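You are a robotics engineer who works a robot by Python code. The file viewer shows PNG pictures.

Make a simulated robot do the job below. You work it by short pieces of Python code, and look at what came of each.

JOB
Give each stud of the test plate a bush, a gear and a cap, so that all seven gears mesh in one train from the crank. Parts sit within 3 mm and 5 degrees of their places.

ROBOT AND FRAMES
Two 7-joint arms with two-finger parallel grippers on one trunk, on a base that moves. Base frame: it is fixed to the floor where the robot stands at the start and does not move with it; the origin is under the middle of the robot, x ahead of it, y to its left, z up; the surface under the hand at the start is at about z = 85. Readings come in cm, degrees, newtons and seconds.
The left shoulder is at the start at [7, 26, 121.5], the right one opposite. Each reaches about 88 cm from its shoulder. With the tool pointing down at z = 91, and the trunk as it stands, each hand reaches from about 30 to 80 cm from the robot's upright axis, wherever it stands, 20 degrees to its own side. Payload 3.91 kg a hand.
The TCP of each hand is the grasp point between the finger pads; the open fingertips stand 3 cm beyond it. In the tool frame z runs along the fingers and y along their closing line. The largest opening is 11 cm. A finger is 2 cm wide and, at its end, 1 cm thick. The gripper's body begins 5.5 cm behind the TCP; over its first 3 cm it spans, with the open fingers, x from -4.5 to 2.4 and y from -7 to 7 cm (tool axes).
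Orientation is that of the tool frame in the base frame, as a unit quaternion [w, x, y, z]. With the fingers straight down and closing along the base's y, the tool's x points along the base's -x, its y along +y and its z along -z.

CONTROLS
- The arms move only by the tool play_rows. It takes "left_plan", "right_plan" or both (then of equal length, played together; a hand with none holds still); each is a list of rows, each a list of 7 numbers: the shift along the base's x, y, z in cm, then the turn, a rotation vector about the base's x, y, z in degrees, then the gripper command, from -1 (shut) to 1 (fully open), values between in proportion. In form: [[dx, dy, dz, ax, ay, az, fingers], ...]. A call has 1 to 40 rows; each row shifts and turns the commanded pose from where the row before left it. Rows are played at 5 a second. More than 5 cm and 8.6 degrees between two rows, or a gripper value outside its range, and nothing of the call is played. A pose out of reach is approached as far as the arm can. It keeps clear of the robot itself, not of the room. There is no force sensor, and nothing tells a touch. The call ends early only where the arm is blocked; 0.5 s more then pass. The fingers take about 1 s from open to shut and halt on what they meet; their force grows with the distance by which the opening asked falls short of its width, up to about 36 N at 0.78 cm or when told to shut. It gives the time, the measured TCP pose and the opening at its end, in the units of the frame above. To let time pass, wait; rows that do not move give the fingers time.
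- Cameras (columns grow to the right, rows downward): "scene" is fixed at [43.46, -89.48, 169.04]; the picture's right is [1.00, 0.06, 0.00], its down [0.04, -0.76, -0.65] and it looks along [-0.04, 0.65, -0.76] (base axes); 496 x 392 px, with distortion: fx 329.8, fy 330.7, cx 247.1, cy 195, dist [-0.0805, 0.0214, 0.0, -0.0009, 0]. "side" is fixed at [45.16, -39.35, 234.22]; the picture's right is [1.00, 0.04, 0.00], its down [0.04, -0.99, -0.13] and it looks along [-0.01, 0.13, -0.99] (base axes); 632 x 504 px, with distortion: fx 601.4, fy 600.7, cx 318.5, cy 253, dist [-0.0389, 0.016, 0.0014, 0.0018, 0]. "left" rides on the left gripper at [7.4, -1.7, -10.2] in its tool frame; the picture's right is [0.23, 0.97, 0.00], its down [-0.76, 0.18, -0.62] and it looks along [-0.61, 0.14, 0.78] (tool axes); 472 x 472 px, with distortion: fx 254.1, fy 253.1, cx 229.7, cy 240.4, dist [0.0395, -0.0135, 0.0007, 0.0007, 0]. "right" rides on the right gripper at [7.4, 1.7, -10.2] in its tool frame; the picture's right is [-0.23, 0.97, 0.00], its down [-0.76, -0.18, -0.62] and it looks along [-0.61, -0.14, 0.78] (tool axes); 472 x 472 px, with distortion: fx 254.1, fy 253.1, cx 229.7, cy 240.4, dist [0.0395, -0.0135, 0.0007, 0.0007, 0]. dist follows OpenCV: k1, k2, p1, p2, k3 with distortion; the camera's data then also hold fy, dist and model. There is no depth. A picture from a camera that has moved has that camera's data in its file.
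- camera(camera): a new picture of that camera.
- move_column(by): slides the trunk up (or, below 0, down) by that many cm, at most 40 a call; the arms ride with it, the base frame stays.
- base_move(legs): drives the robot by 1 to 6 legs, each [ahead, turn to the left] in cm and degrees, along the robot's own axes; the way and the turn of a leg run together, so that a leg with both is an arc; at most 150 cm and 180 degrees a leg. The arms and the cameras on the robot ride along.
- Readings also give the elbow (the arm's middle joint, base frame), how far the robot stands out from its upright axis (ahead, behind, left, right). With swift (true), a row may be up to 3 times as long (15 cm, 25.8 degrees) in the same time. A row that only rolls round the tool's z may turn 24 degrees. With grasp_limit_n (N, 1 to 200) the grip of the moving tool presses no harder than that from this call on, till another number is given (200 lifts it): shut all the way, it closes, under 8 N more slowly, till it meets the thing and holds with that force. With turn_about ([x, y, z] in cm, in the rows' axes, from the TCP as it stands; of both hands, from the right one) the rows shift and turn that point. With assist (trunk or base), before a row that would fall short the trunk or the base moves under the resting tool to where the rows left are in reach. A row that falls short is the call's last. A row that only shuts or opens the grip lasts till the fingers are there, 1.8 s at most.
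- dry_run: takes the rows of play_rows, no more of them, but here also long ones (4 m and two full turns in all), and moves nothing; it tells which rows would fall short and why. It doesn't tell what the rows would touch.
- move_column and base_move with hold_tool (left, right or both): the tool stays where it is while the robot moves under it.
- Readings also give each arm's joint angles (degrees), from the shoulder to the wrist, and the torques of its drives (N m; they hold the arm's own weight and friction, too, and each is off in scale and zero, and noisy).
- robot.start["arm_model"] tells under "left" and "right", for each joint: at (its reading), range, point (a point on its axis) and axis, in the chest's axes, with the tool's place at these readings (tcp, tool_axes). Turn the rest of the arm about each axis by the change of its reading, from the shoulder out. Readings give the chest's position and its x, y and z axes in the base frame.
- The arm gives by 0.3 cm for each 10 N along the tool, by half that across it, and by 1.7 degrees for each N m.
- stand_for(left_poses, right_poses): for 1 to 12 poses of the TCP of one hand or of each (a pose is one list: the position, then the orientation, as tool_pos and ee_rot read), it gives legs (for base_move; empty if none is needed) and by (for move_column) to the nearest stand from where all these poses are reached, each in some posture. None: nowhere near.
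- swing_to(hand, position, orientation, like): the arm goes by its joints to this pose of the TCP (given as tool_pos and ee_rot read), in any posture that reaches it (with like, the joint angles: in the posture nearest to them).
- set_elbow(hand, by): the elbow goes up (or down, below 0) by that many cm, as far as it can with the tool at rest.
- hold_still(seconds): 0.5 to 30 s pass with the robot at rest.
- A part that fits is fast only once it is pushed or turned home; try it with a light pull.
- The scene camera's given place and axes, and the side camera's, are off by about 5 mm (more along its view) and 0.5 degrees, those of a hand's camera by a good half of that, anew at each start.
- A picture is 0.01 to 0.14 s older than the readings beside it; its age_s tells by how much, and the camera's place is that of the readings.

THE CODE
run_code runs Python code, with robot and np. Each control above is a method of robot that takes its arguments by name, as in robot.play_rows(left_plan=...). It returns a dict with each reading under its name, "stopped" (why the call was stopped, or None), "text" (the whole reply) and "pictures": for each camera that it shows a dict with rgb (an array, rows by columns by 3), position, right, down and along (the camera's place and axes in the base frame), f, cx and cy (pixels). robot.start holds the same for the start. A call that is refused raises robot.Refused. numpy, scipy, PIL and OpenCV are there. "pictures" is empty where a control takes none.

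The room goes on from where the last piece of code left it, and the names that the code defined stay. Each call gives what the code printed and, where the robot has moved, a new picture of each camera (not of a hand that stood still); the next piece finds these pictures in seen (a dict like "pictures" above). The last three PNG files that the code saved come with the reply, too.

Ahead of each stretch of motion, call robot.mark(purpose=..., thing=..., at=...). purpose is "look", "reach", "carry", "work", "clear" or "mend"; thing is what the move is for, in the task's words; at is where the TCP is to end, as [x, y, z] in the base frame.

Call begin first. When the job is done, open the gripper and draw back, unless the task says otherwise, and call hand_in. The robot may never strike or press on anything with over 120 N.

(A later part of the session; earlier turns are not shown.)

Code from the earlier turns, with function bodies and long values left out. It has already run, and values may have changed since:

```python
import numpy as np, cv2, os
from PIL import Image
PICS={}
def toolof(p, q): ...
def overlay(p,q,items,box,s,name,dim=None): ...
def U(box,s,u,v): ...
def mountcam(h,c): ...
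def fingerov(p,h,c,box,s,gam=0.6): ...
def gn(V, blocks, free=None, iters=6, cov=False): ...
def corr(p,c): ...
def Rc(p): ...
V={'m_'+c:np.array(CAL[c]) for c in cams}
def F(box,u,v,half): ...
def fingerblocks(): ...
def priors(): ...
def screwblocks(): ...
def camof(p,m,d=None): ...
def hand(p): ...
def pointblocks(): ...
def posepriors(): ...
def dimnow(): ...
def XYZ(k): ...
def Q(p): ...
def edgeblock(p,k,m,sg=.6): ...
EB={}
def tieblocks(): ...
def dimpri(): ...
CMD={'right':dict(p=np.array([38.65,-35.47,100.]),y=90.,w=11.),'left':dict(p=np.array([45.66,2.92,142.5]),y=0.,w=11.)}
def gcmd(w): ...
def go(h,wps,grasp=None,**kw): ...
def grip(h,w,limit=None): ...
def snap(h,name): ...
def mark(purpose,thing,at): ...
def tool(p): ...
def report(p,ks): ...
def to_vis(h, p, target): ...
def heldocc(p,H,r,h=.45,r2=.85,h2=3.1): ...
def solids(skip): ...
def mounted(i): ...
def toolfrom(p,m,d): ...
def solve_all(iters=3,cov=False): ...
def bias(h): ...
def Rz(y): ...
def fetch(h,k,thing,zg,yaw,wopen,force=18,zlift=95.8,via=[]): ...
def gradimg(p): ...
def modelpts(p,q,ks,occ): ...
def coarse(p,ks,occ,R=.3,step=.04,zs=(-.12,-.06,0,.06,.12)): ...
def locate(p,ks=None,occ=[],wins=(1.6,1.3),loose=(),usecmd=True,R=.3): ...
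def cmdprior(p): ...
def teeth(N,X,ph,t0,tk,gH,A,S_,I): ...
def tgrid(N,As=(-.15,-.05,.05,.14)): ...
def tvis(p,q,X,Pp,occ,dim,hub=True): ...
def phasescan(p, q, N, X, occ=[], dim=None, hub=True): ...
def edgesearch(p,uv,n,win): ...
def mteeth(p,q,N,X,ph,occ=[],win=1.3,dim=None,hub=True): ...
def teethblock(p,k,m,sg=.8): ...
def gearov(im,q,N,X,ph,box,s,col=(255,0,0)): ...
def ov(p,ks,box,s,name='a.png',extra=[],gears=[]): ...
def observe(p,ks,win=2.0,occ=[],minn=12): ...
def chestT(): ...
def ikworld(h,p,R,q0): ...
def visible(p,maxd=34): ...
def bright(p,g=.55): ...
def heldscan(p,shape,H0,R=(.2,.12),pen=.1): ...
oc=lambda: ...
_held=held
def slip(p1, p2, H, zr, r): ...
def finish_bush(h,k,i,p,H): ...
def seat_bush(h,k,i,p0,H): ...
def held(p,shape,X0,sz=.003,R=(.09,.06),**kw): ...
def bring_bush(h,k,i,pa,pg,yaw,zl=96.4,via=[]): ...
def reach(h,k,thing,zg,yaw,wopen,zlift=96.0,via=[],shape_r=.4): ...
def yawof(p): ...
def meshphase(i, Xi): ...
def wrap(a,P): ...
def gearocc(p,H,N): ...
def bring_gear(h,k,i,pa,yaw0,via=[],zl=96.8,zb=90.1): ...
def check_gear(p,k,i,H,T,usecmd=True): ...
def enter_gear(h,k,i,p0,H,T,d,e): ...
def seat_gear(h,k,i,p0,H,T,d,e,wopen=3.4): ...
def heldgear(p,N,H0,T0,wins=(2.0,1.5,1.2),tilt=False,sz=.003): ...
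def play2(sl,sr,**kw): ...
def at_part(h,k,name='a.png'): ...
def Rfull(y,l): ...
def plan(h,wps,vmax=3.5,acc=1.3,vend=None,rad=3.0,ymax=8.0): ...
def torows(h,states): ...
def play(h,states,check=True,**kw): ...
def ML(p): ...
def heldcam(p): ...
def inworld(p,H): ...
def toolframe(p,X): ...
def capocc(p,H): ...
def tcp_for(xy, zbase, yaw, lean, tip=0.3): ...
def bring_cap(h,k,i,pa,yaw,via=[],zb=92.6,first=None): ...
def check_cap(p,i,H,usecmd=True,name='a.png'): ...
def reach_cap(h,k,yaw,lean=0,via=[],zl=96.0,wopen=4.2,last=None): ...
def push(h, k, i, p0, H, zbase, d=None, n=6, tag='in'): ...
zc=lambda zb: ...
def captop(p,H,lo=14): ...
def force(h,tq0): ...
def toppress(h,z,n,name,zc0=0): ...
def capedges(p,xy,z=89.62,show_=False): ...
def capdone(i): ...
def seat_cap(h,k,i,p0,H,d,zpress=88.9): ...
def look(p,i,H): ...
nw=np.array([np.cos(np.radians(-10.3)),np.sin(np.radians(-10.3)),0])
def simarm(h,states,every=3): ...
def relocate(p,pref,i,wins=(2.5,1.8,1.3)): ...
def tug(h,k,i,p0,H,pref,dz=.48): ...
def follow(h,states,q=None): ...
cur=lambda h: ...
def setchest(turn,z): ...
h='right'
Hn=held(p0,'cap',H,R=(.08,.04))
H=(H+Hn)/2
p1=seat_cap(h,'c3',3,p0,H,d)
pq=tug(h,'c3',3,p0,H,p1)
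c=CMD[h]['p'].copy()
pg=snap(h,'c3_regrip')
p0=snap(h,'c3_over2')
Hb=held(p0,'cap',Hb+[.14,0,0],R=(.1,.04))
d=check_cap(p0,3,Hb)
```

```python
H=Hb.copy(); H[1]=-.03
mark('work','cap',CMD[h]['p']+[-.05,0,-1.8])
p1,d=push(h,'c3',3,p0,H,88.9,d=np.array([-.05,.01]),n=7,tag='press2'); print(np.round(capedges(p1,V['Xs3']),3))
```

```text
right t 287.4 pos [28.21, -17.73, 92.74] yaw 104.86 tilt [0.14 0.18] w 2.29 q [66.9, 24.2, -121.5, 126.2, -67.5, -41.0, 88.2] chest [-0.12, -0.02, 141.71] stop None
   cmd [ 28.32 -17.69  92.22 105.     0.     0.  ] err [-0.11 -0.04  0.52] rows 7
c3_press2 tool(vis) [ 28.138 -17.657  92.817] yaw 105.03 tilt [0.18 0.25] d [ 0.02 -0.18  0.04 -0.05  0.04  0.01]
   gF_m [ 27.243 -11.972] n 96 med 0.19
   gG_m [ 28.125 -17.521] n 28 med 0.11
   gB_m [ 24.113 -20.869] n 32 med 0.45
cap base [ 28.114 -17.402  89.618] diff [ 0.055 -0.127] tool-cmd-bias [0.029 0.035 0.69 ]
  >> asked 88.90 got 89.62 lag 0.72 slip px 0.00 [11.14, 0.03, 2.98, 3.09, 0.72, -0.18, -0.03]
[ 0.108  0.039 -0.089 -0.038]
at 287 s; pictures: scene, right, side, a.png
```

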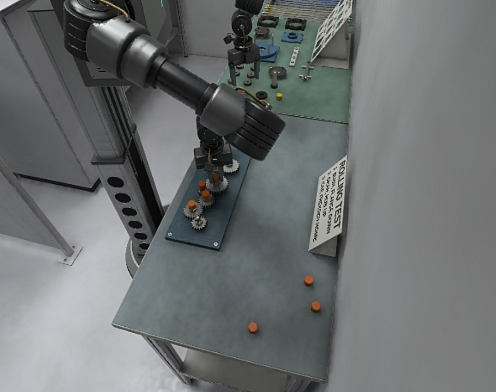

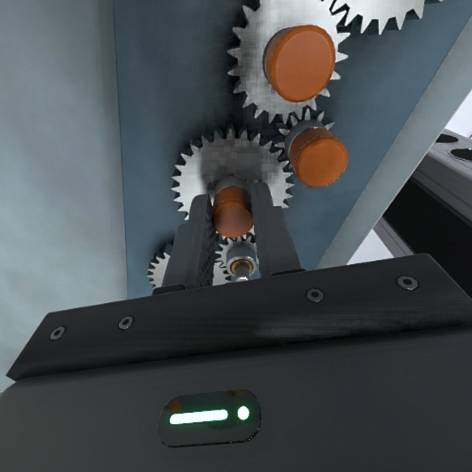

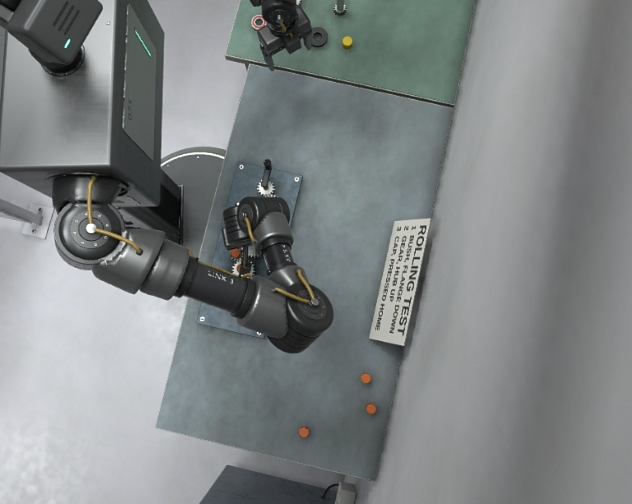

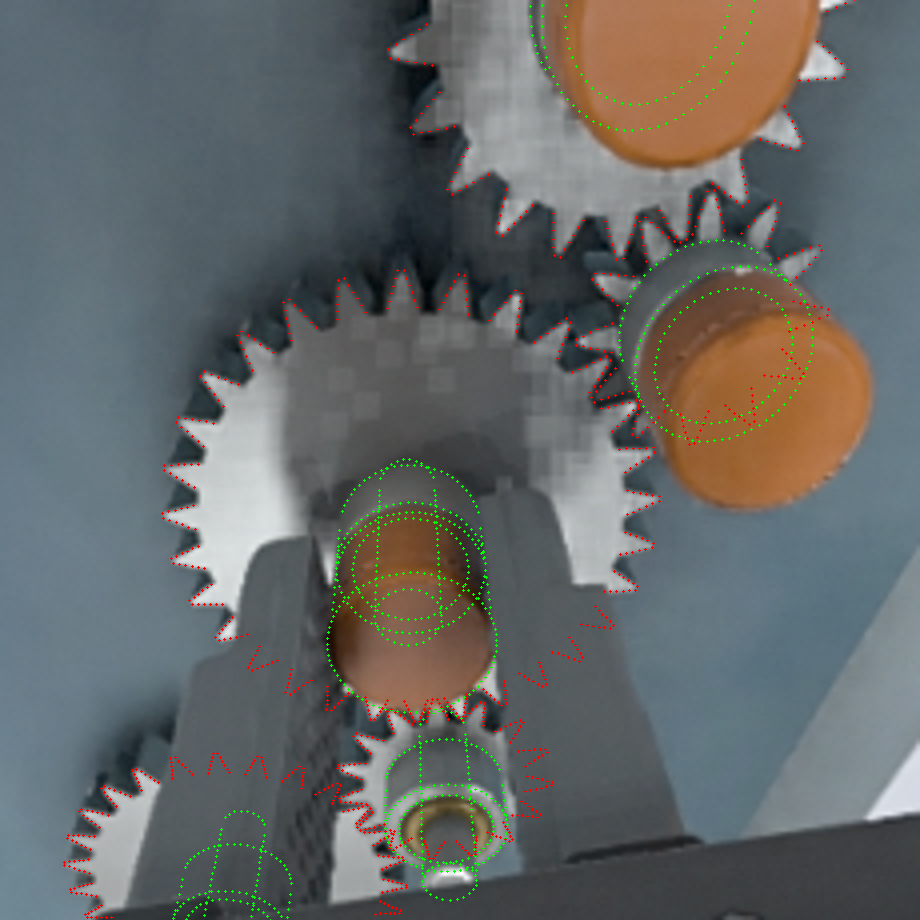

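```python
pq=tug(h,'c3b',3,p0,H,p1,dz=.38)
```

```text
right t 288.0 pos [28.22, -17.73, 92.73] yaw 104.86 tilt [0.14 0.18] w 2.29 q [67.0, 24.1, -121.5, 126.4, -67.7, -41.0, 88.6] chest [-0.01, -0.03, 141.64] stop None
   cmd [ 28.32 -17.69  92.69 105.     0.     0.  ] err [-0.1  -0.04  0.04] rows 2
right t 288.8 pos [28.27, -17.7, 92.68] yaw 104.86 tilt [-0.04  0.32] w 2.36 q [66.9, 24.1, -121.5, 126.2, -67.6, -40.9, 88.3] chest [0.0, -0.03, 141.66] stop None
   cmd [ 28.32 -17.69  92.69 105.     0.     0.  ] err [-0.05 -0.01 -0.01] rows 1
right t 290.0 pos [28.25, -17.75, 92.83] yaw 104.86 tilt [-0.02  0.16] w 2.37 q [67.0, 24.1, -121.5, 126.5, -67.9, -40.8, 88.8] chest [0.14, -0.04, 141.66] stop None
   cmd [ 28.32 -17.69  93.07 105.     0.     0.  ] err [-0.07 -0.06 -0.24] rows 4
c3b_zero tool(vis) [ 28.146 -17.638  92.73 ] yaw 104.95 tilt [0.03 0.27] d [ 0.08 -0.18 -0.07 -0.02  0.09 -0.08]
   gF_m [ 27.244 -11.97 ] n 101 med 0.20
   gG_m [ 28.126 -17.519] n 29 med 0.12
   gB_m [ 24.114 -20.866] n 32 med 0.47
c3b_zero [ 28.146 -17.638  92.73 ] foot [ 28.114 -17.382  89.531] captop 237.85 [ 0.092  0.033 -0.082 -0.048]
c3b_tug tool(vis) [ 28.146 -17.646  92.849] yaw 105.02 tilt [-0.    0.24] d [ 0.   -0.14 -0.03 -0.03  0.05 -0.08]
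   gF_m [ 27.245 -11.969] n 106 med 0.20
   gG_m [ 28.126 -17.518] n 25 med 0.11
   gB_m [ 24.114 -20.864] n 30 med 0.32
c3b_tug [ 28.146 -17.646  92.849] foot [ 28.112 -17.391  89.65 ] captop 236.65 [ 0.094  0.032 -0.082 -0.042]
at 290 s; pictures: scene, side, a.png
```

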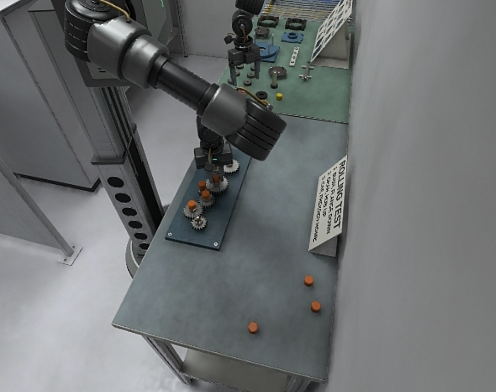

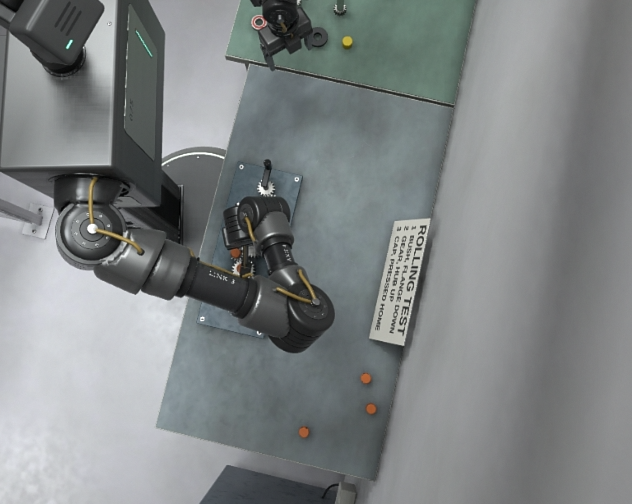

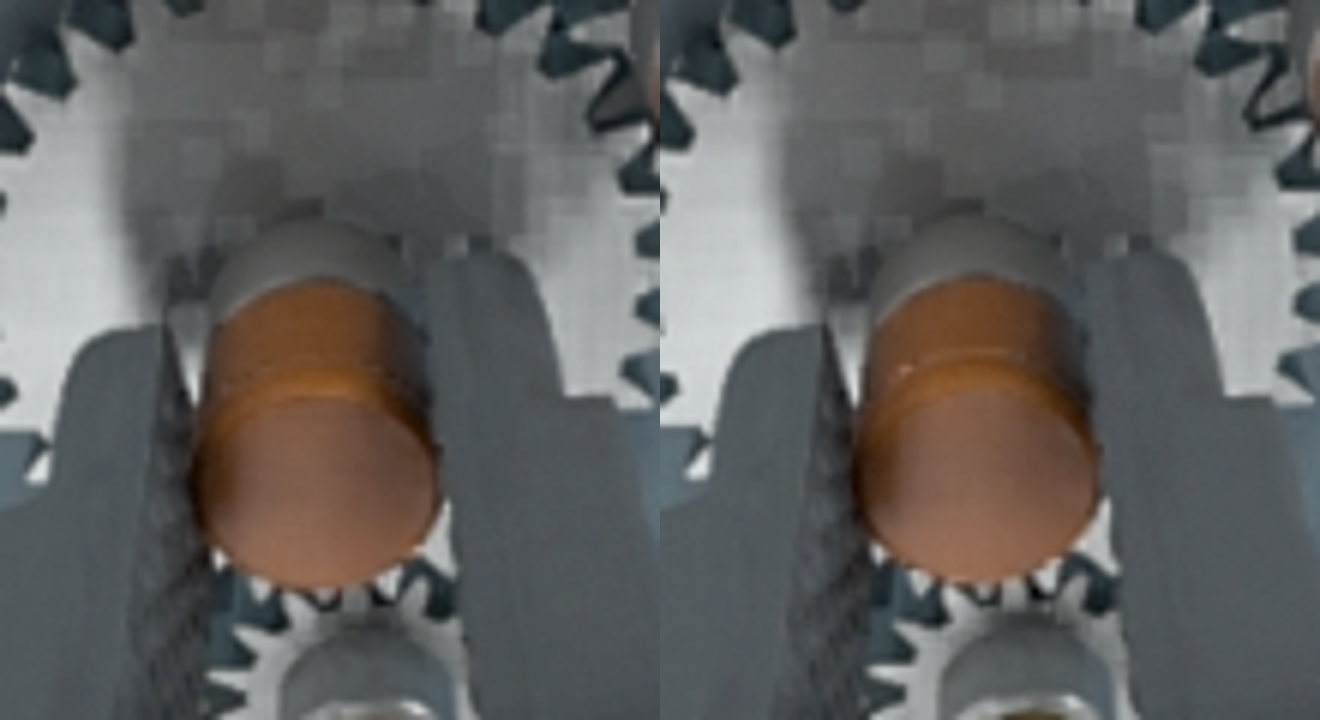

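```python
capdone(3)
mark('clear','cap',CMD[h]['p']+[0,0,3]); grip(h,3.4,limit=200)
pa=reach_cap(h,'c6',105); print(bias(h))
```

```text
right t 290.5 pos [28.17, -17.55, 92.84] yaw 104.79 tilt [0.3 0.2] w 3.34 q [67.2, 24.0, -121.5, 126.8, -68.1, -41.1, 89.2] chest [0.11, -0.01, 141.67] stop None
   cmd [ 28.32 -17.69  93.07 105.     3.4    0.  ] err [-0.15  0.14 -0.23] rows 1
right t 294.7 pos [42.4, -62.66, 88.22] yaw 105.12 tilt [0.28 0.36] w 4.19 q [65.0, 64.5, -119.3, 63.2, -37.4, 11.2, -4.6] chest [0.13, -0.06, 141.61] stop None
   cmd [ 42.55 -62.65  88.47 105.     4.2    0.  ] err [-0.15 -0.01 -0.25] rows 18
c6_at tool(vis) [ 42.341 -62.56   88.32 ] yaw 105.18 tilt [0.28 0.41] d [ 0.03 -0.01  0.06  0.02  0.02  0.06]
   c5 [ 58.137 -56.51 ] n 22 med 0.09
   c6 [ 42.346 -62.66 ] n 92 med 0.12
   part in tool [-0.117  0.043 -3.366]
[-0.21027845  0.02321318 -0.11253   ]
at 295 s; pictures: scene, right, side, c.png
```

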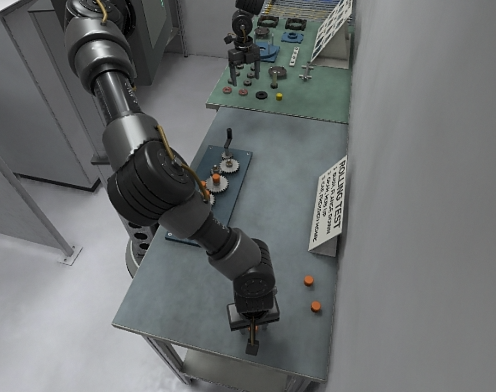

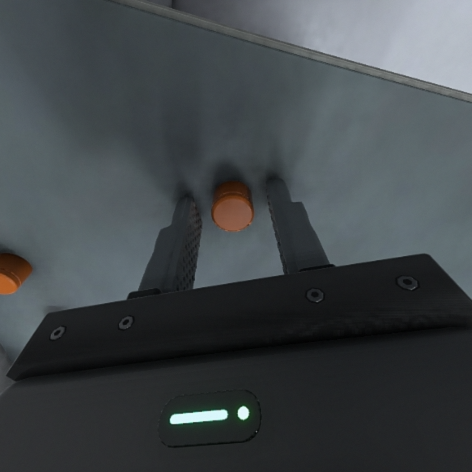

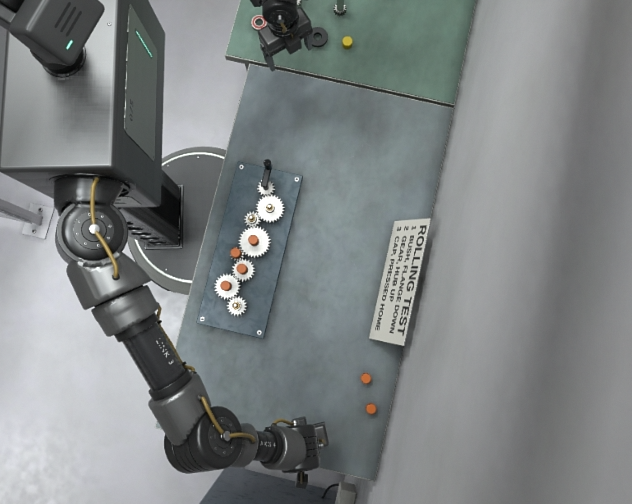

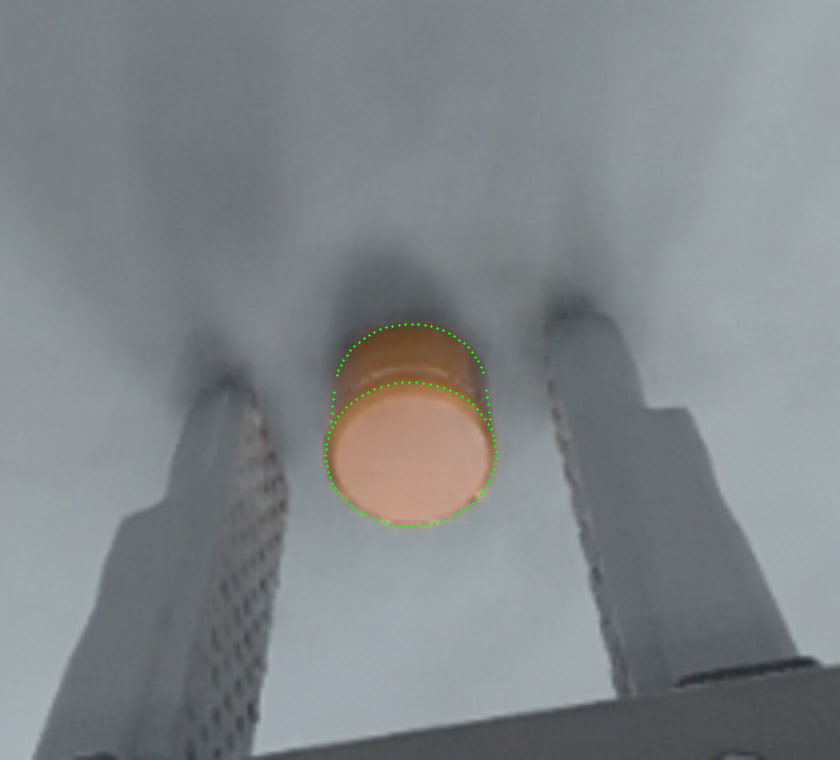

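```python
p0,H,d=bring_cap(h,'c6',7,pa,105)
Hn=held(p0,'cap',H,R=(.08,.04)); print(H,Hn,captop(PICS['c6_grip'],H),captop(p0,H),V['Xs7'],V['XgD_m'])
```

```text
right t 295.2 pos [42.47, -62.62, 88.32] yaw 104.95 tilt [0.28 0.36] w 2.28 q [65.0, 64.6, -119.3, 63.2, -37.5, 11.2, -4.6] chest [0.11, -0.05, 141.61] stop None
   cmd [ 42.55 -62.65  88.47 105.     0.     0.  ] err [-0.08  0.03 -0.15] rows 1
  held cap [-0.127 -0.    -3.366] tilt [ 0. -0.] n 63 med 0.22
right t 298.7 pos [24.72, -33.38, 94.72] yaw 104.95 tilt [0.28 0.36] w 2.26 q [66.8, 59.4, -124.8, 134.4, -51.6, -45.0, 50.8] chest [0.1, -0.09, 141.62] stop None
   cmd [ 24.89 -33.31  94.95 105.     0.     0.  ] err [-0.17 -0.07 -0.23] rows 15
  slip [0.63 2.4  5.  ]
c6_over tool(vis) [ 24.738 -33.263  94.85 ] yaw 105.14 tilt [0.23 0.4 ] d [ 0.01 -0.02  0.    0.04 -0.01  0.11]
   scrA [ 16.257 -36.903] n 32 med 0.09
   scrB [ 30.428 -39.554] n 35 med 0.10
   gE_m [ 25.823 -24.588] n 12 med 0.14
   gD_m [ 24.76  -33.403] n 85 med 0.32
cap base [ 24.792 -33.361  91.483] diff [-0.074 -0.046] tool-cmd-bias [0.047 0.016 0.01 ]
  held cap [-0.179 -0.023 -3.366] tilt [ 0. -0.] n 54 med 0.14
[-0.12721063 -0.0076637  -3.36639952] [-0.17875127 -0.02276667 -3.36644399] 230.90300675867675 230.0030067586768 [ 24.71763925 -33.40693244] [ 24.75958536 -33.40338277]
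at 299 s; pictures: scene, right, side, a.png
```

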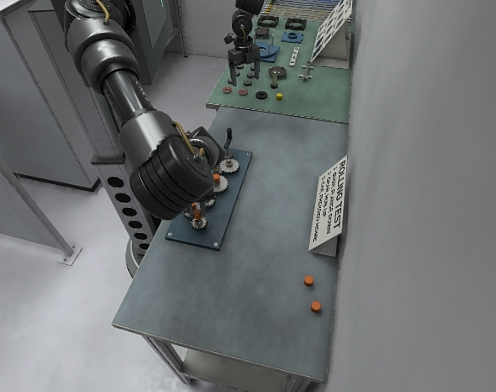

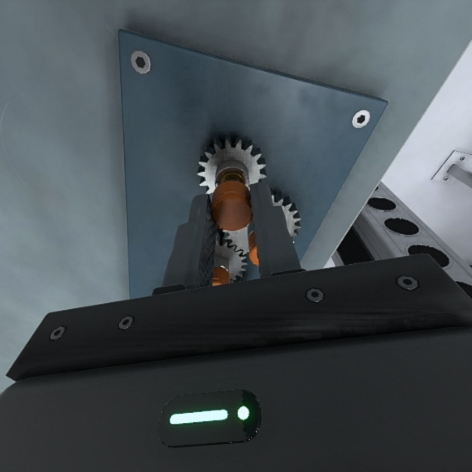

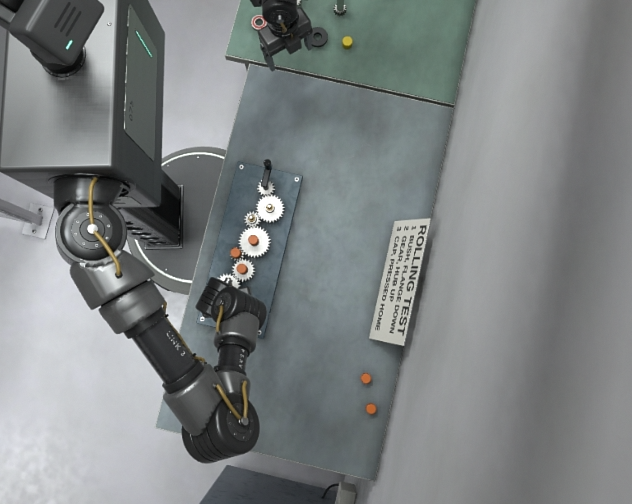

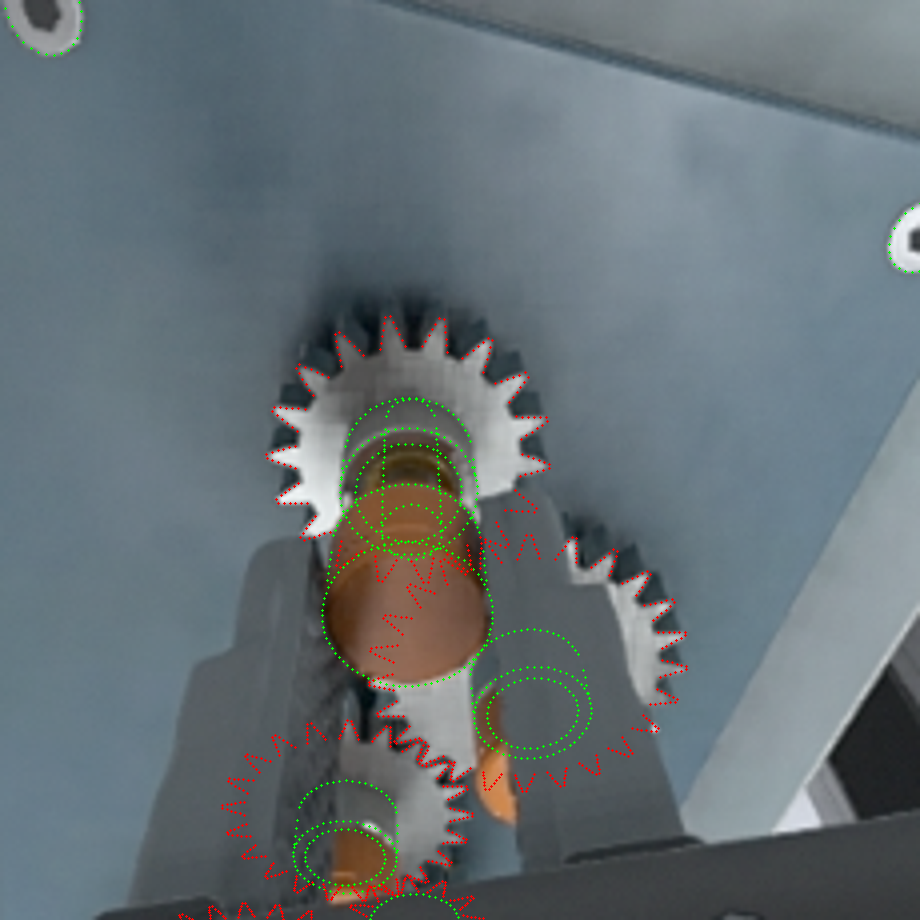

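```python
SX=.08
def target(i,g,yaw): return (V['Xs%d'%i]+V['X'+g])/2+(Rz(yaw)@[SX,0,0])[:2]
def seat_cap2(h,k,i,g,p0,H,zpress=88.9):
    T=target(i,g,CMD[h]['y']); d=T-inworld(p0,H)[:2]; print('corr',d)
    mark('carry','cap',CMD[h]['p']+[*d,-1.2])
    p,_=push(h,k,i,p0,H,90.25,d=d,n=4,tag='in')
    if inworld(p,H)[2]-90.25>.25: print('NOT IN'); return None
    print('  off target',np.round(T-inworld(p,H)[:2],3))
    mark('work','cap',CMD[h]['p']+[0,0,-.65])
    p,_=push(h,k,i,p0,H,zpress,d=None,n=4,tag='press'); print('  edges',np.round(capedges(p,V['Xs%d'%i]),3),'off target',np.round(T-inworld(p,H)[:2],3)); return p
H=.25*H+.75*Hn
p1=seat_cap2(h,'c6',7,'gD_m',p0,H)
```

```text
corr [-0.09500526  0.06709989]
right t 300.1 pos [24.77, -33.31, 93.49] yaw 105.12 tilt [0.28 0.36] w 2.26 q [64.5, 59.1, -124.3, 132.3, -49.2, -45.4, 48.0] chest [0.18, -0.16, 141.44] stop None
   cmd [ 24.79 -33.24  93.72 105.     0.     0.  ] err [-0.02 -0.07 -0.23] rows 4
c6_in tool(vis) [ 24.668 -33.264  93.561] yaw 105.15 tilt [0.3  0.37] d [-0.07 -0.1   0.02 -0.04  0.02  0.05]
   scrA [ 16.255 -36.903] n 34 med 0.10
   scrB [ 30.428 -39.554] n 37 med 0.17
   gD_m [ 24.758 -33.392] n 49 med 0.34
cap base [ 24.747 -33.397  90.194] diff [-0.03  -0.009] tool-cmd-bias [ 0.073 -0.053 -0.048]
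  >> asked 90.25 got 90.19 lag -0.06 slip px 0.00 [9.07, 4.73, 3.71, 6.65, 0.2, 0.04, -0.01]
  off target [-0.029  0.069]
right t 301.3 pos [24.81, -33.18, 93.1] yaw 104.95 tilt [0.73 0.01] w 2.28 q [63.4, 59.1, -124.0, 131.2, -48.0, -45.8, 46.6] chest [0.0, 0.14, 141.69] stop None
   cmd [ 24.79 -33.24  92.36 105.     0.     0.  ] err [0.02 0.06 0.74] rows 4
c6_press tool(vis) [ 24.63  -33.259  93.104] yaw 105.12 tilt [0.63 0.02] d [ 0.07  0.04 -0.05  0.05  0.04 -0.01]
   scrA [ 16.256 -36.903] n 35 med 0.14
   scrB [ 30.428 -39.553] n 38 med 0.10
   gD_m [ 24.759 -33.401] n 24 med 0.16
cap base [ 24.728 -33.413  89.738] diff [-0.011  0.007] tool-cmd-bias [ 0.035 -0.048  0.852]
  >> asked 88.90 got 89.74 lag 0.84 slip px 0.30 [4.87, 1.92, 1.42, 4.25, 0.93, 1.26, 0.01]
  edges [ 0.089 -0.036 -0.065  0.004] off target [-0.01   0.085]
at 301 s; pictures: scene, right, side, a.png
```

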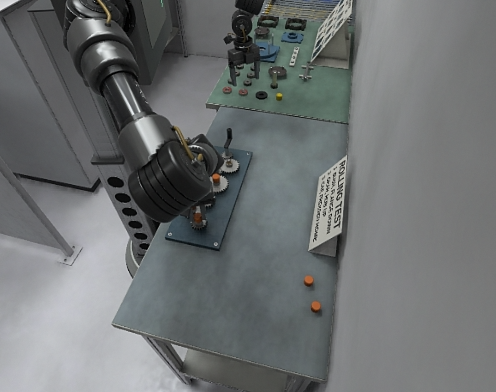

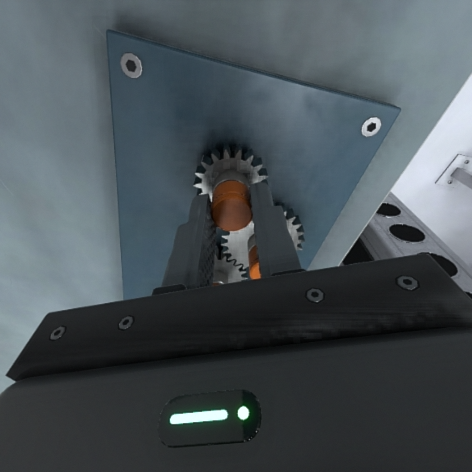

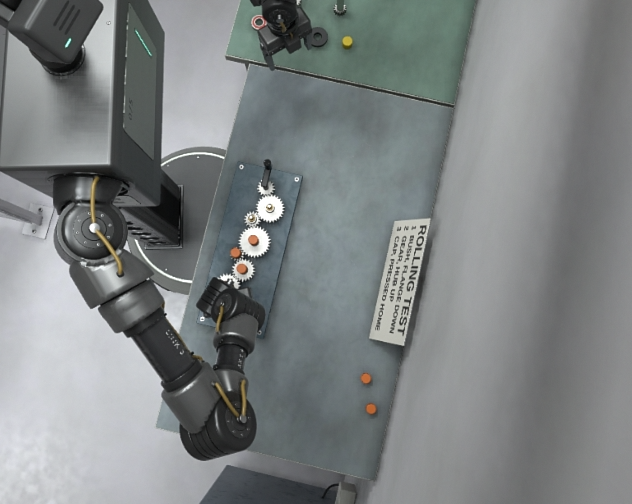

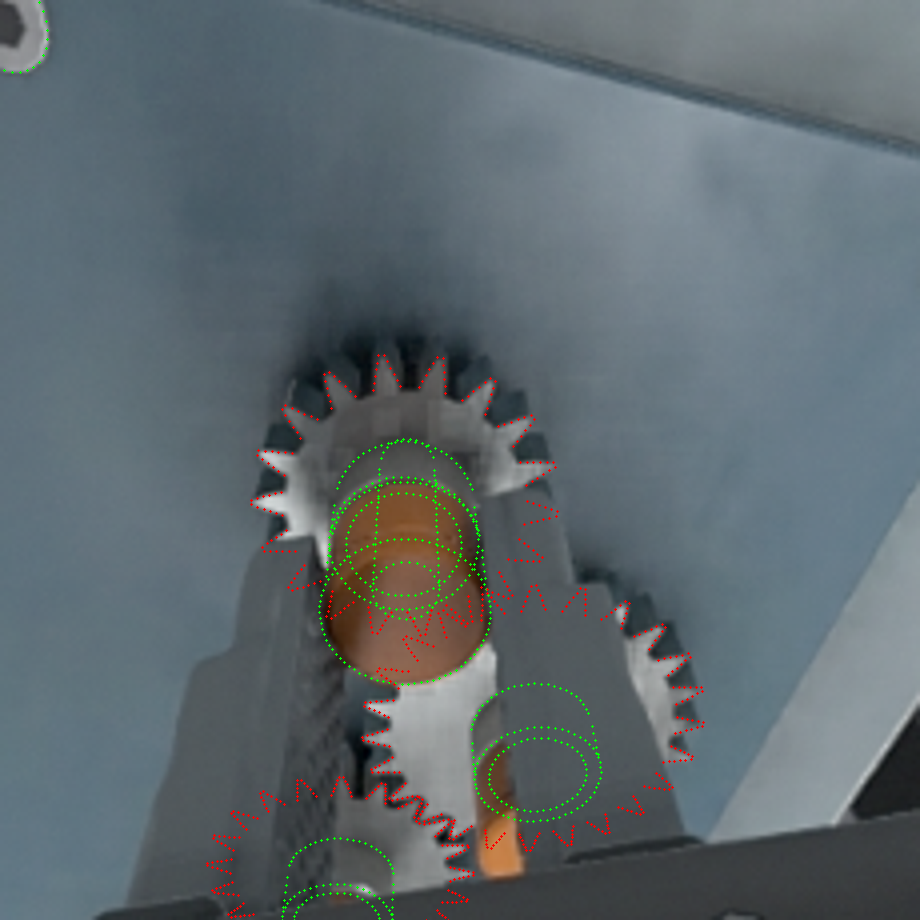

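```python
pq=tug(h,'c6',7,p0,H,p1,dz=.42)
```

```text
right t 301.9 pos [24.83, -33.19, 93.1] yaw 104.95 tilt [0.37 0.29] w 2.28 q [63.6, 59.2, -123.9, 131.4, -48.3, -45.5, 46.9] chest [0.09, -0.03, 141.58] stop None
   cmd [ 24.79 -33.24  92.95 105.     0.     0.  ] err [0.04 0.05 0.15] rows 2
right t 302.6 pos [24.8, -33.25, 92.99] yaw 104.95 tilt [0.46 0.22] w 2.34 q [63.3, 58.8, -124.0, 131.2, -48.4, -45.9, 47.3] chest [0.09, -0.01, 141.61] stop None
   cmd [ 24.79 -33.24  92.95 105.     0.     0.  ] err [ 0.01 -0.01  0.04] rows 1
right t 303.6 pos [24.66, -33.29, 93.06] yaw 104.95 tilt [0.46 0.22] w 2.37 q [63.6, 59.0, -123.9, 131.6, -48.7, -45.7, 47.4] chest [0.14, -0.02, 141.62] stop None
   cmd [ 24.79 -33.24  93.37 105.     0.     0.  ] err [-0.13 -0.05 -0.31] rows 4
c6_zero tool(vis) [ 24.597 -33.213  93.136] yaw 104.95 tilt [0.35 0.16] d [ 0.04 -0.09 -0.11  0.02  0.05  0.06]
   scrA [ 16.258 -36.901] n 14 med 0.68
   scrB [ 30.427 -39.55 ] n 38 med 0.16
   gD_m [ 24.76  -33.395] n 16 med 0.11
c6_zero [ 24.597 -33.213  93.136] foot [ 24.678 -33.359  89.77 ] captop 230.51 [ 0.18   0.008 -0.13  -0.014]
c6_tug tool(vis) [ 24.638 -33.208  93.166] yaw 105.09 tilt [0.31 0.21] d [ 0.11 -0.04  0.01  0.09  0.02  0.04]
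   scrA [ 16.259 -36.902] n 34 med 0.10
   scrB [ 30.429 -39.549] n 38 med 0.12
   gC_m [ 22.154 -28.784] n 12 med 0.13
   gD_m [ 24.759 -33.401] n 26 med 0.28
c6_tug [ 24.638 -33.208  93.166] foot [ 24.718 -33.351  89.8  ] captop 228.61 [ 0.08  -0.048 -0.064  0.014]
at 304 s; pictures: scene, side, a.png
```

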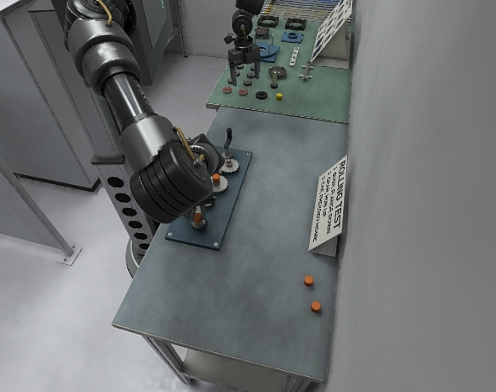

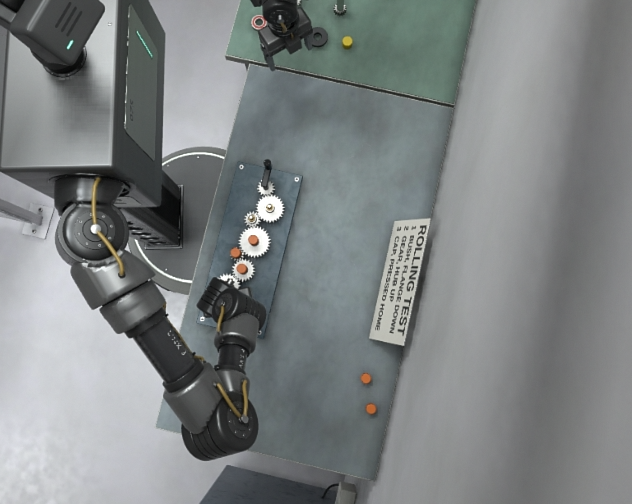

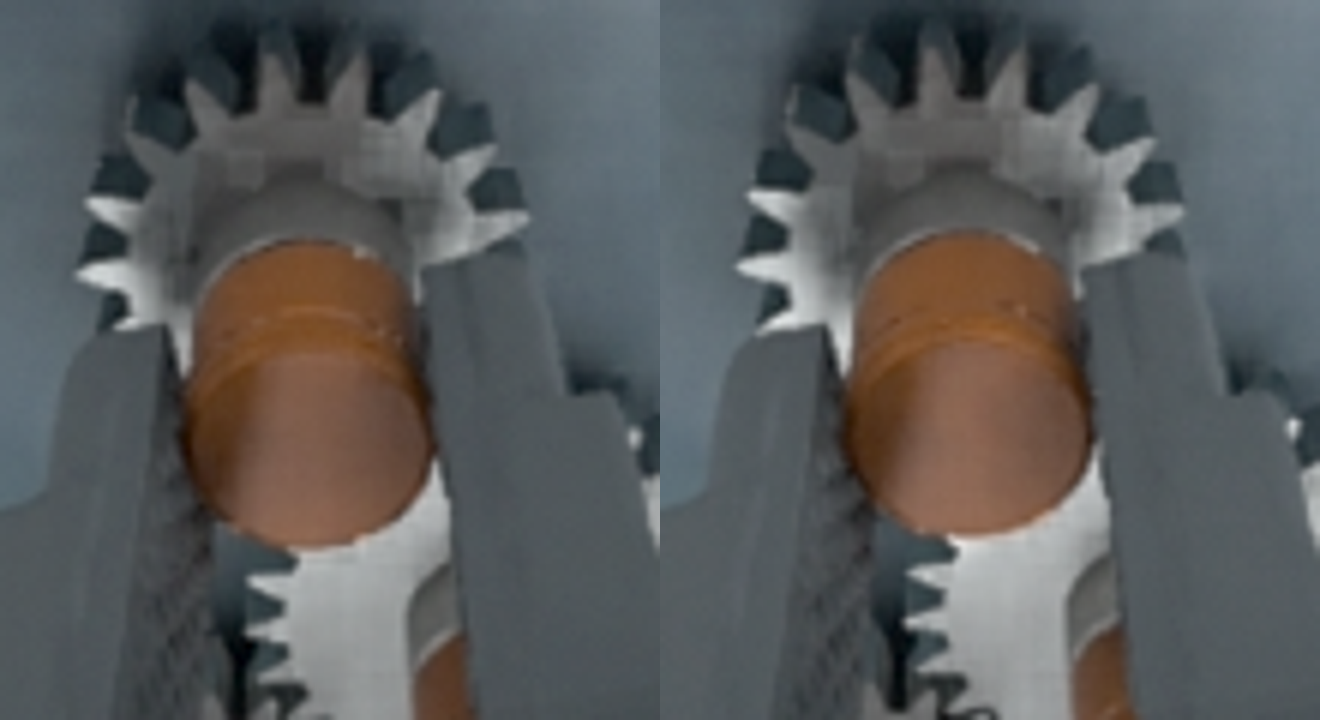

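```python
for e in [e for e in EB if e[0]=='c6_zero']: EB.pop(e)
capdone(7)
def wall_reach(h,k,yaw,L,look=False):
    t=tcp_for(V['X'+k],V['Dzt'][0],yaw,L)-bias(h); upv=Rz(yaw)@np.array([-np.sin(np.radians(L)),0,np.cos(np.radians(L))]); pre=t+4.5*upv-1.0*nw
    c=CMD[h]['p']; v=pre-3.5*nw; v[2]=95.5
    wps=[([c[0],c[1],96],None,3.4),(v,yaw,4.2,L),(pre,yaw,4.2,L),(t,yaw,4.2,L)]
    return t,wps
mark('clear','cap',CMD[h]['p']+[0,0,3]); grip(h,3.4,limit=200)
t,wps=wall_reach(h,'c4',-10,8); S=plan(h,wps,rad=[1.2,4,2],vend=.4,ymax=8.4); simarm(h,S,2); print(robot.dry_run(right_plan=torows(h,S))['text'])
```

```text
right t 304.5 pos [24.74, -33.35, 93.25] yaw 104.95 tilt [0.46 0.22] w 3.36 q [63.7, 59.1, -123.9, 131.8, -48.9, -45.7, 47.6] chest [0.1, -0.02, 141.62] stop None
   cmd [ 24.79 -33.24  93.37 105.     3.4    0.  ] err [-0.05 -0.11 -0.12] rows 1
[ 24.8 -33.2  94.8 105.    3.4   0. ] q [  67.   59. -124.  134.  -53.  -45.   52.] err 0.0 mg 10 elbow [ 30. -55. 131.] wall: el 33.4 wr 42.2
[ 28.  -35.   95.9  91.3   3.5   1. ] q [  71.   63. -123.  132.  -53.  -37.   60.] err 0.0 mg 12 elbow [ 28. -57. 134.] wall: el 34.4 wr 38.7
[ 31.8 -37.2  95.9  74.7   3.6   2.1] q [  73.   66. -120.  125.  -51.  -29.   68.] err 0.0 mg 19 elbow [ 27. -58. 135.] wall: el 35.5 wr 34.6
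[ 35.7 -39.4  95.8  58.1   3.7   3.3] q [  75.   67. -118.  118.  -50.  -23.   78.] err 0.0 mg 26 elbow [ 27. -58. 136.] wall: el 35.9 wr 30.8
[ 39.5 -41.6  95.7  41.5   3.8   4.4] q [  75.   68. -116.  111.  -49.  -19.   89.] err 0.0 mg 31 elbow [ 27. -58. 136.] wall: el 35.8 wr 27.1
[ 43.4 -43.8  95.7  24.9   4.    5.6] q [  75.   67. -114.  104.  -49.  -15.  101.] err 0.0 mg 33 elbow [ 27. -58. 136.] wall: el 35.2 wr 23.5
[ 47.2 -46.   95.6   8.3   4.1   6.7] q [  75.   64. -112.   95.  -49.  -12.  113.] err 0.0 mg 35 elbow [ 28. -57. 136.] wall: el 34.3 wr 20.0
[ 51.8 -48.3  95.   -8.2   4.2   7.9] q [  74.   60. -110.   84.  -49.   -9.  124.] err 0.0 mg 35 elbow [ 31. -56. 135.] wall: el 32.4 wr 15.6
[ 55.7 -49.2  90.9 -10.    4.2   8. ] q [  70.   52. -110.   67.  -45.   -2.  121.] err 0.0 mg 37 elbow [ 34. -52. 132.] wall: el 29.9 wr 11.6
[ 56.5 -49.3  88.6 -10.    4.2   8. ] q [  67.   48. -111.   60.  -42.    1.  120.] err 0.0 mg 36 elbow [ 35. -50. 130.] wall: el 29.3 wr 10.8
every row is in reach
at 305 s; pictures: scene, right, side
```

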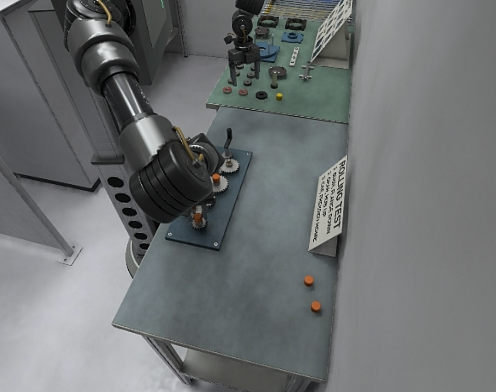

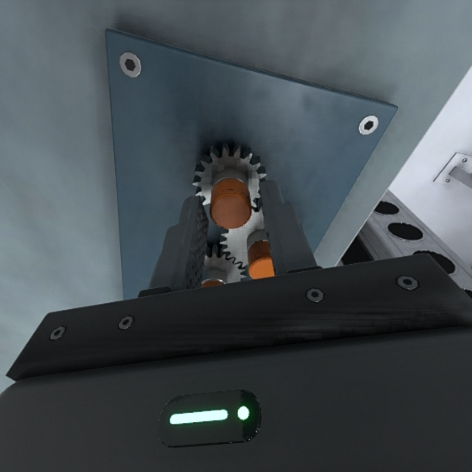

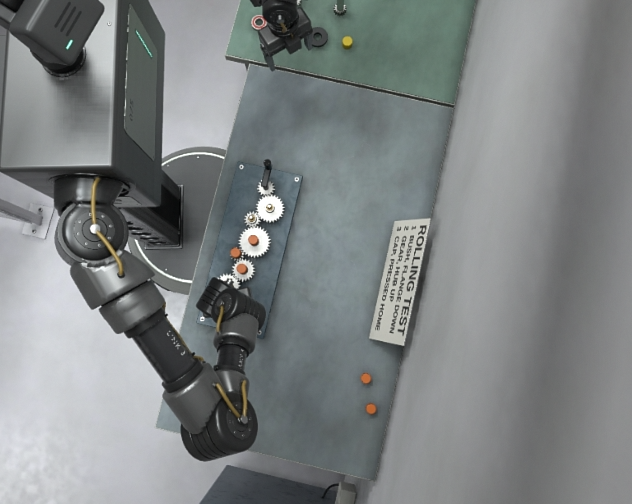

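```python
mark('reach','cap',t); play(h,S); pa=at_part(h,'c4','c.png'); print(bias(h))
```

```text
right t 308.8 pos [56.4, -49.43, 88.48] yaw -10.22 tilt [ 8.22 -1.77] w 4.12 q [66.4, 48.6, -110.1, 60.0, -42.1, -0.4, 119.5] chest [0.05, -0.03, 141.69] stop None
   cmd [ 56.53 -49.32  88.59 -10.     4.2    8.  ] err [-0.13 -0.11 -0.11] rows 19
c4_at tool(vis) [ 56.271 -49.261  88.472] yaw -9.94 tilt [ 8.31 -1.76] d [ 0.07 -0.17 -0.07  0.05  0.01  0.02]
   c4 [ 56.699 -49.369] n 90 med 0.20
   c5 [ 58.155 -56.511] n 29 med 0.08
   part in tool [ 0.408 -0.014 -3.524]
[-0.20587433  0.03641936 -0.11020149]
at 309 s; pictures: scene, right, side, c.png
```

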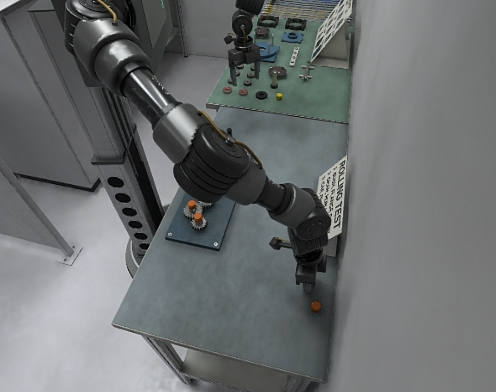

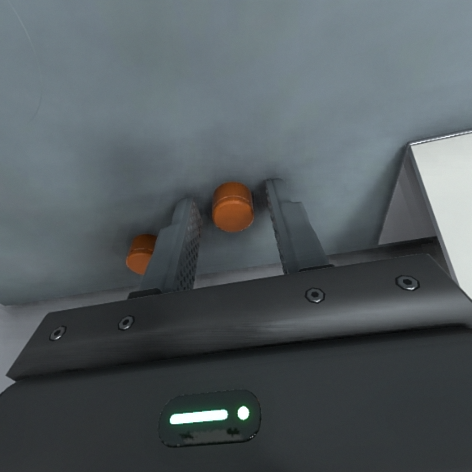

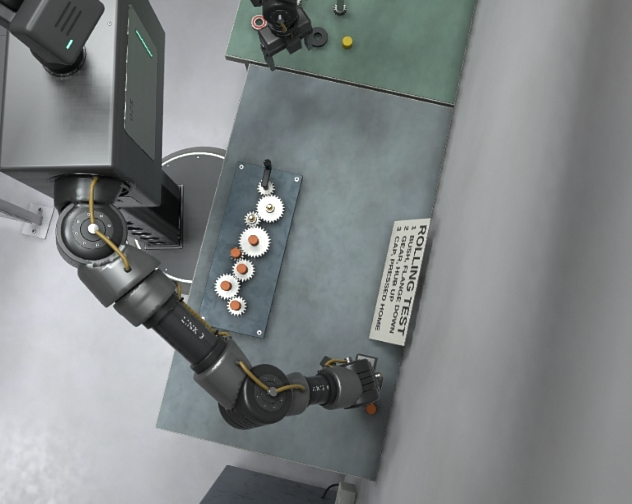

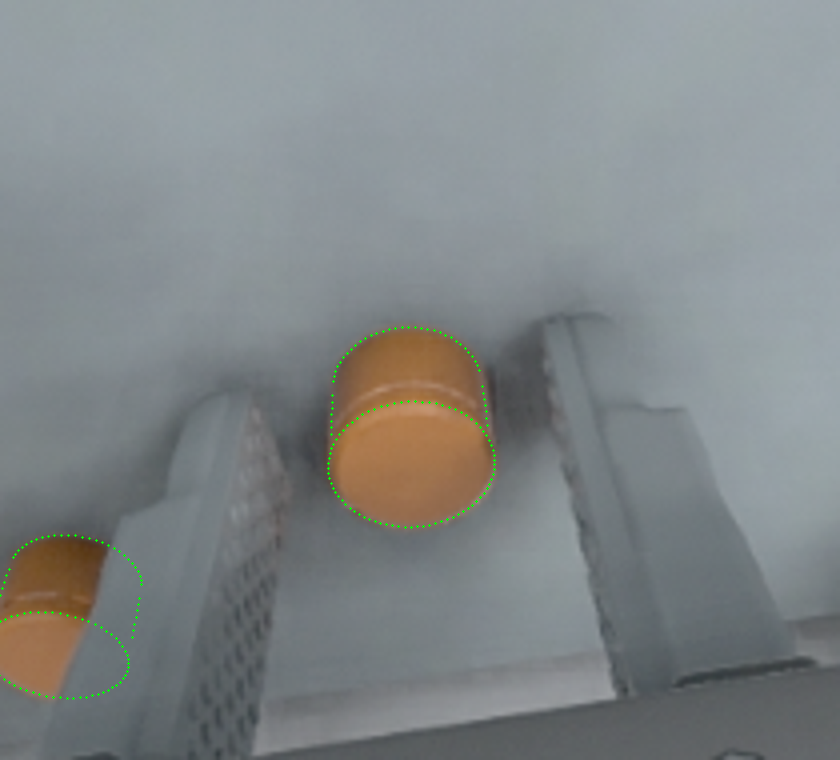

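```python
c=CMD[h]['p']; f=c-3.5*nw; f[2]=96.1
p0,H,d=bring_cap(h,'c4',2,pa,90,first=f)
Hn=held(p0,'cap',H,R=(.08,.04)); print(H,Hn,captop(PICS['c4_grip'],H),captop(p0,H),V['Xs2'],V['XgF_m'])
```

```text
right t 309.8 pos [56.43, -49.48, 88.45] yaw -10.21 tilt [ 8.32 -1.89] w 2.27 q [66.3, 48.5, -110.1, 59.8, -42.1, -0.4, 119.4] chest [0.05, -0.04, 141.69] stop None
   cmd [ 56.53 -49.32  88.59 -10.     0.     8.  ] err [-0.1  -0.16 -0.14] rows 1
  held cap [ 0.418 -0.05  -3.524] tilt [ 0. -0.] n 61 med 0.31
right t 314.0 pos [27.39, -12.34, 94.82] yaw 89.92 tilt [0.09 8.16] w 2.27 q [68.0, 20.9, -119.8, 129.7, -63.3, -42.3, 105.2] chest [0.04, -0.05, 141.71] stop None
   cmd [ 27.4  -12.45  95.1   90.     0.     8.  ] err [-0.01  0.11 -0.28] rows 18
  slip [ 0.41  0.8  -0.6 ]
c4_over tool(vis) [ 27.257 -12.472  94.95 ] yaw 90.11 tilt [0.14 8.11] d [-0.05 -0.19 -0.2  -0.03 -0.   -0.11]
   gA_m [31.514 -8.985] n 24 med 0.31
   gF_m [ 27.247 -11.956] n 95 med 0.36
   gG_m [ 28.13  -17.511] n 26 med 0.32
cap base [ 27.298 -12.046  91.427] diff [-0.066  0.05 ] tool-cmd-bias [ 0.047 -0.048 -0.036]
  held cap [ 0.344 -0.097 -3.524] tilt [0. 0.] n 37 med 0.25
[ 0.41797303 -0.03228298 -3.52384253] [ 0.34377315 -0.09660456 -3.5238822 ] 230.25985971238848 228.65985971238857 [ 27.23144357 -11.99565718] [ 27.24682999 -11.95571109]
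at 314 s; pictures: scene, right, side, a.png
```

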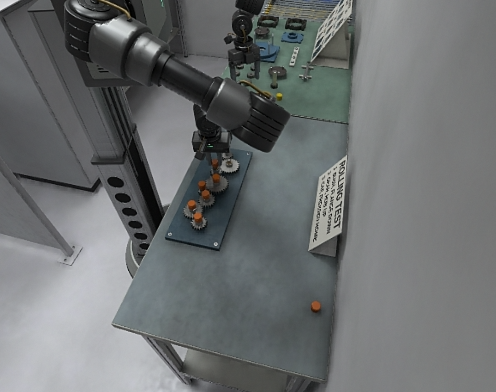

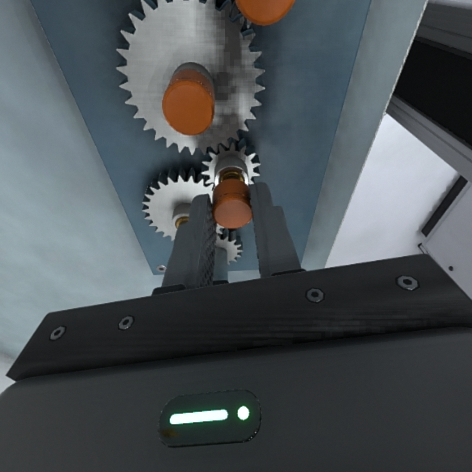

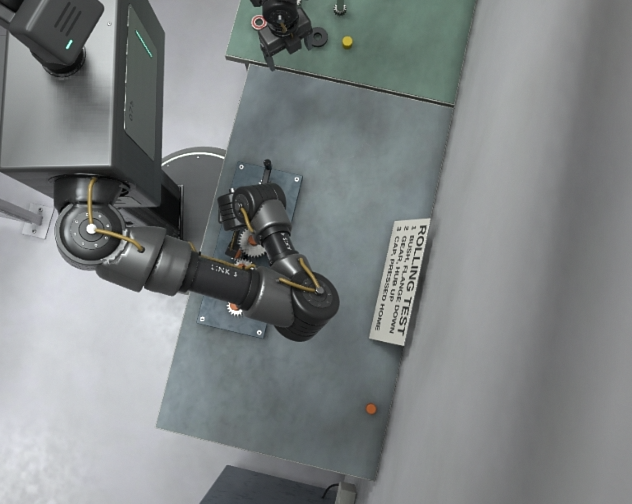

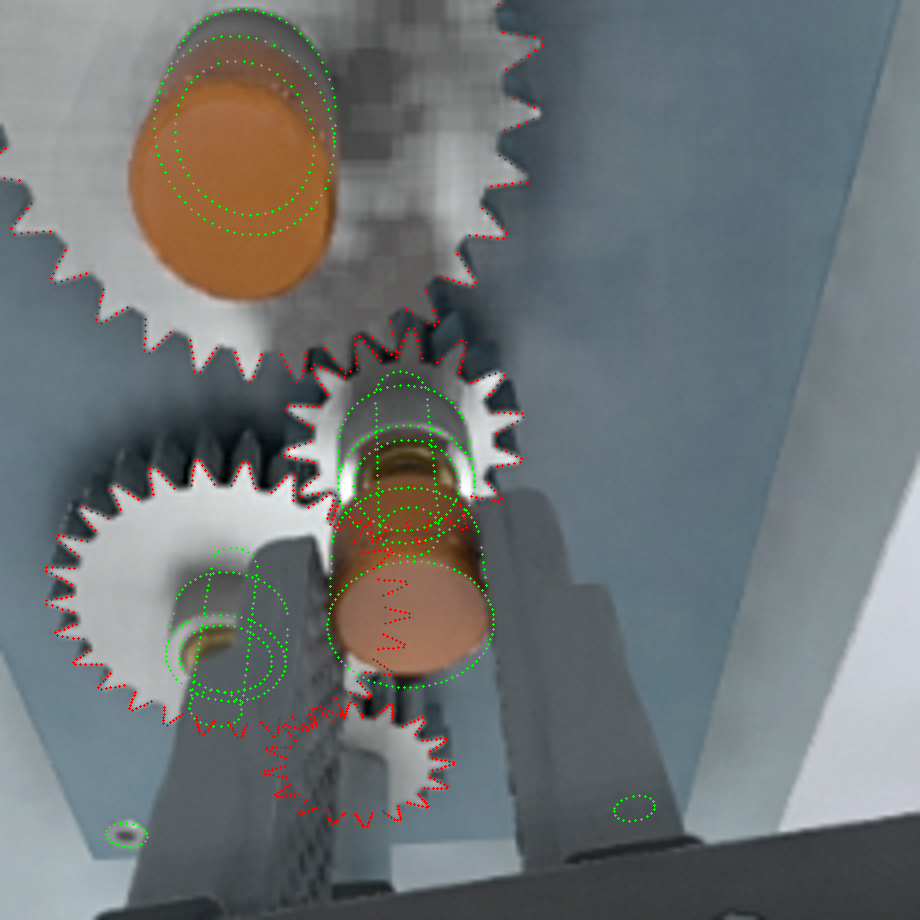

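```python
pg=PICS['c4_grip']; ims=[]
for p in (pg,p0):
    ims.append(overlay(bright(p,.7),heldcam(p),[('cap',H)],(200,165,270,245),10,None,dimnow()))
Image.fromarray(np.hstack(ims)).save('a.png')
for p in (pg,p0):
    _held(bright(p),'cap',H,sz=.003,wins=(3.,2.,1.3),tilt=True)
```

```text
held cap [ 0.363 -0.043 -3.524] tilt [ 1.6 -0.3] n 50 med 0.12
  held cap [ 0.147  0.033 -3.524] tilt [0.3 1.2] n 58 med 0.14
at 314 s; pictures: a.png
```

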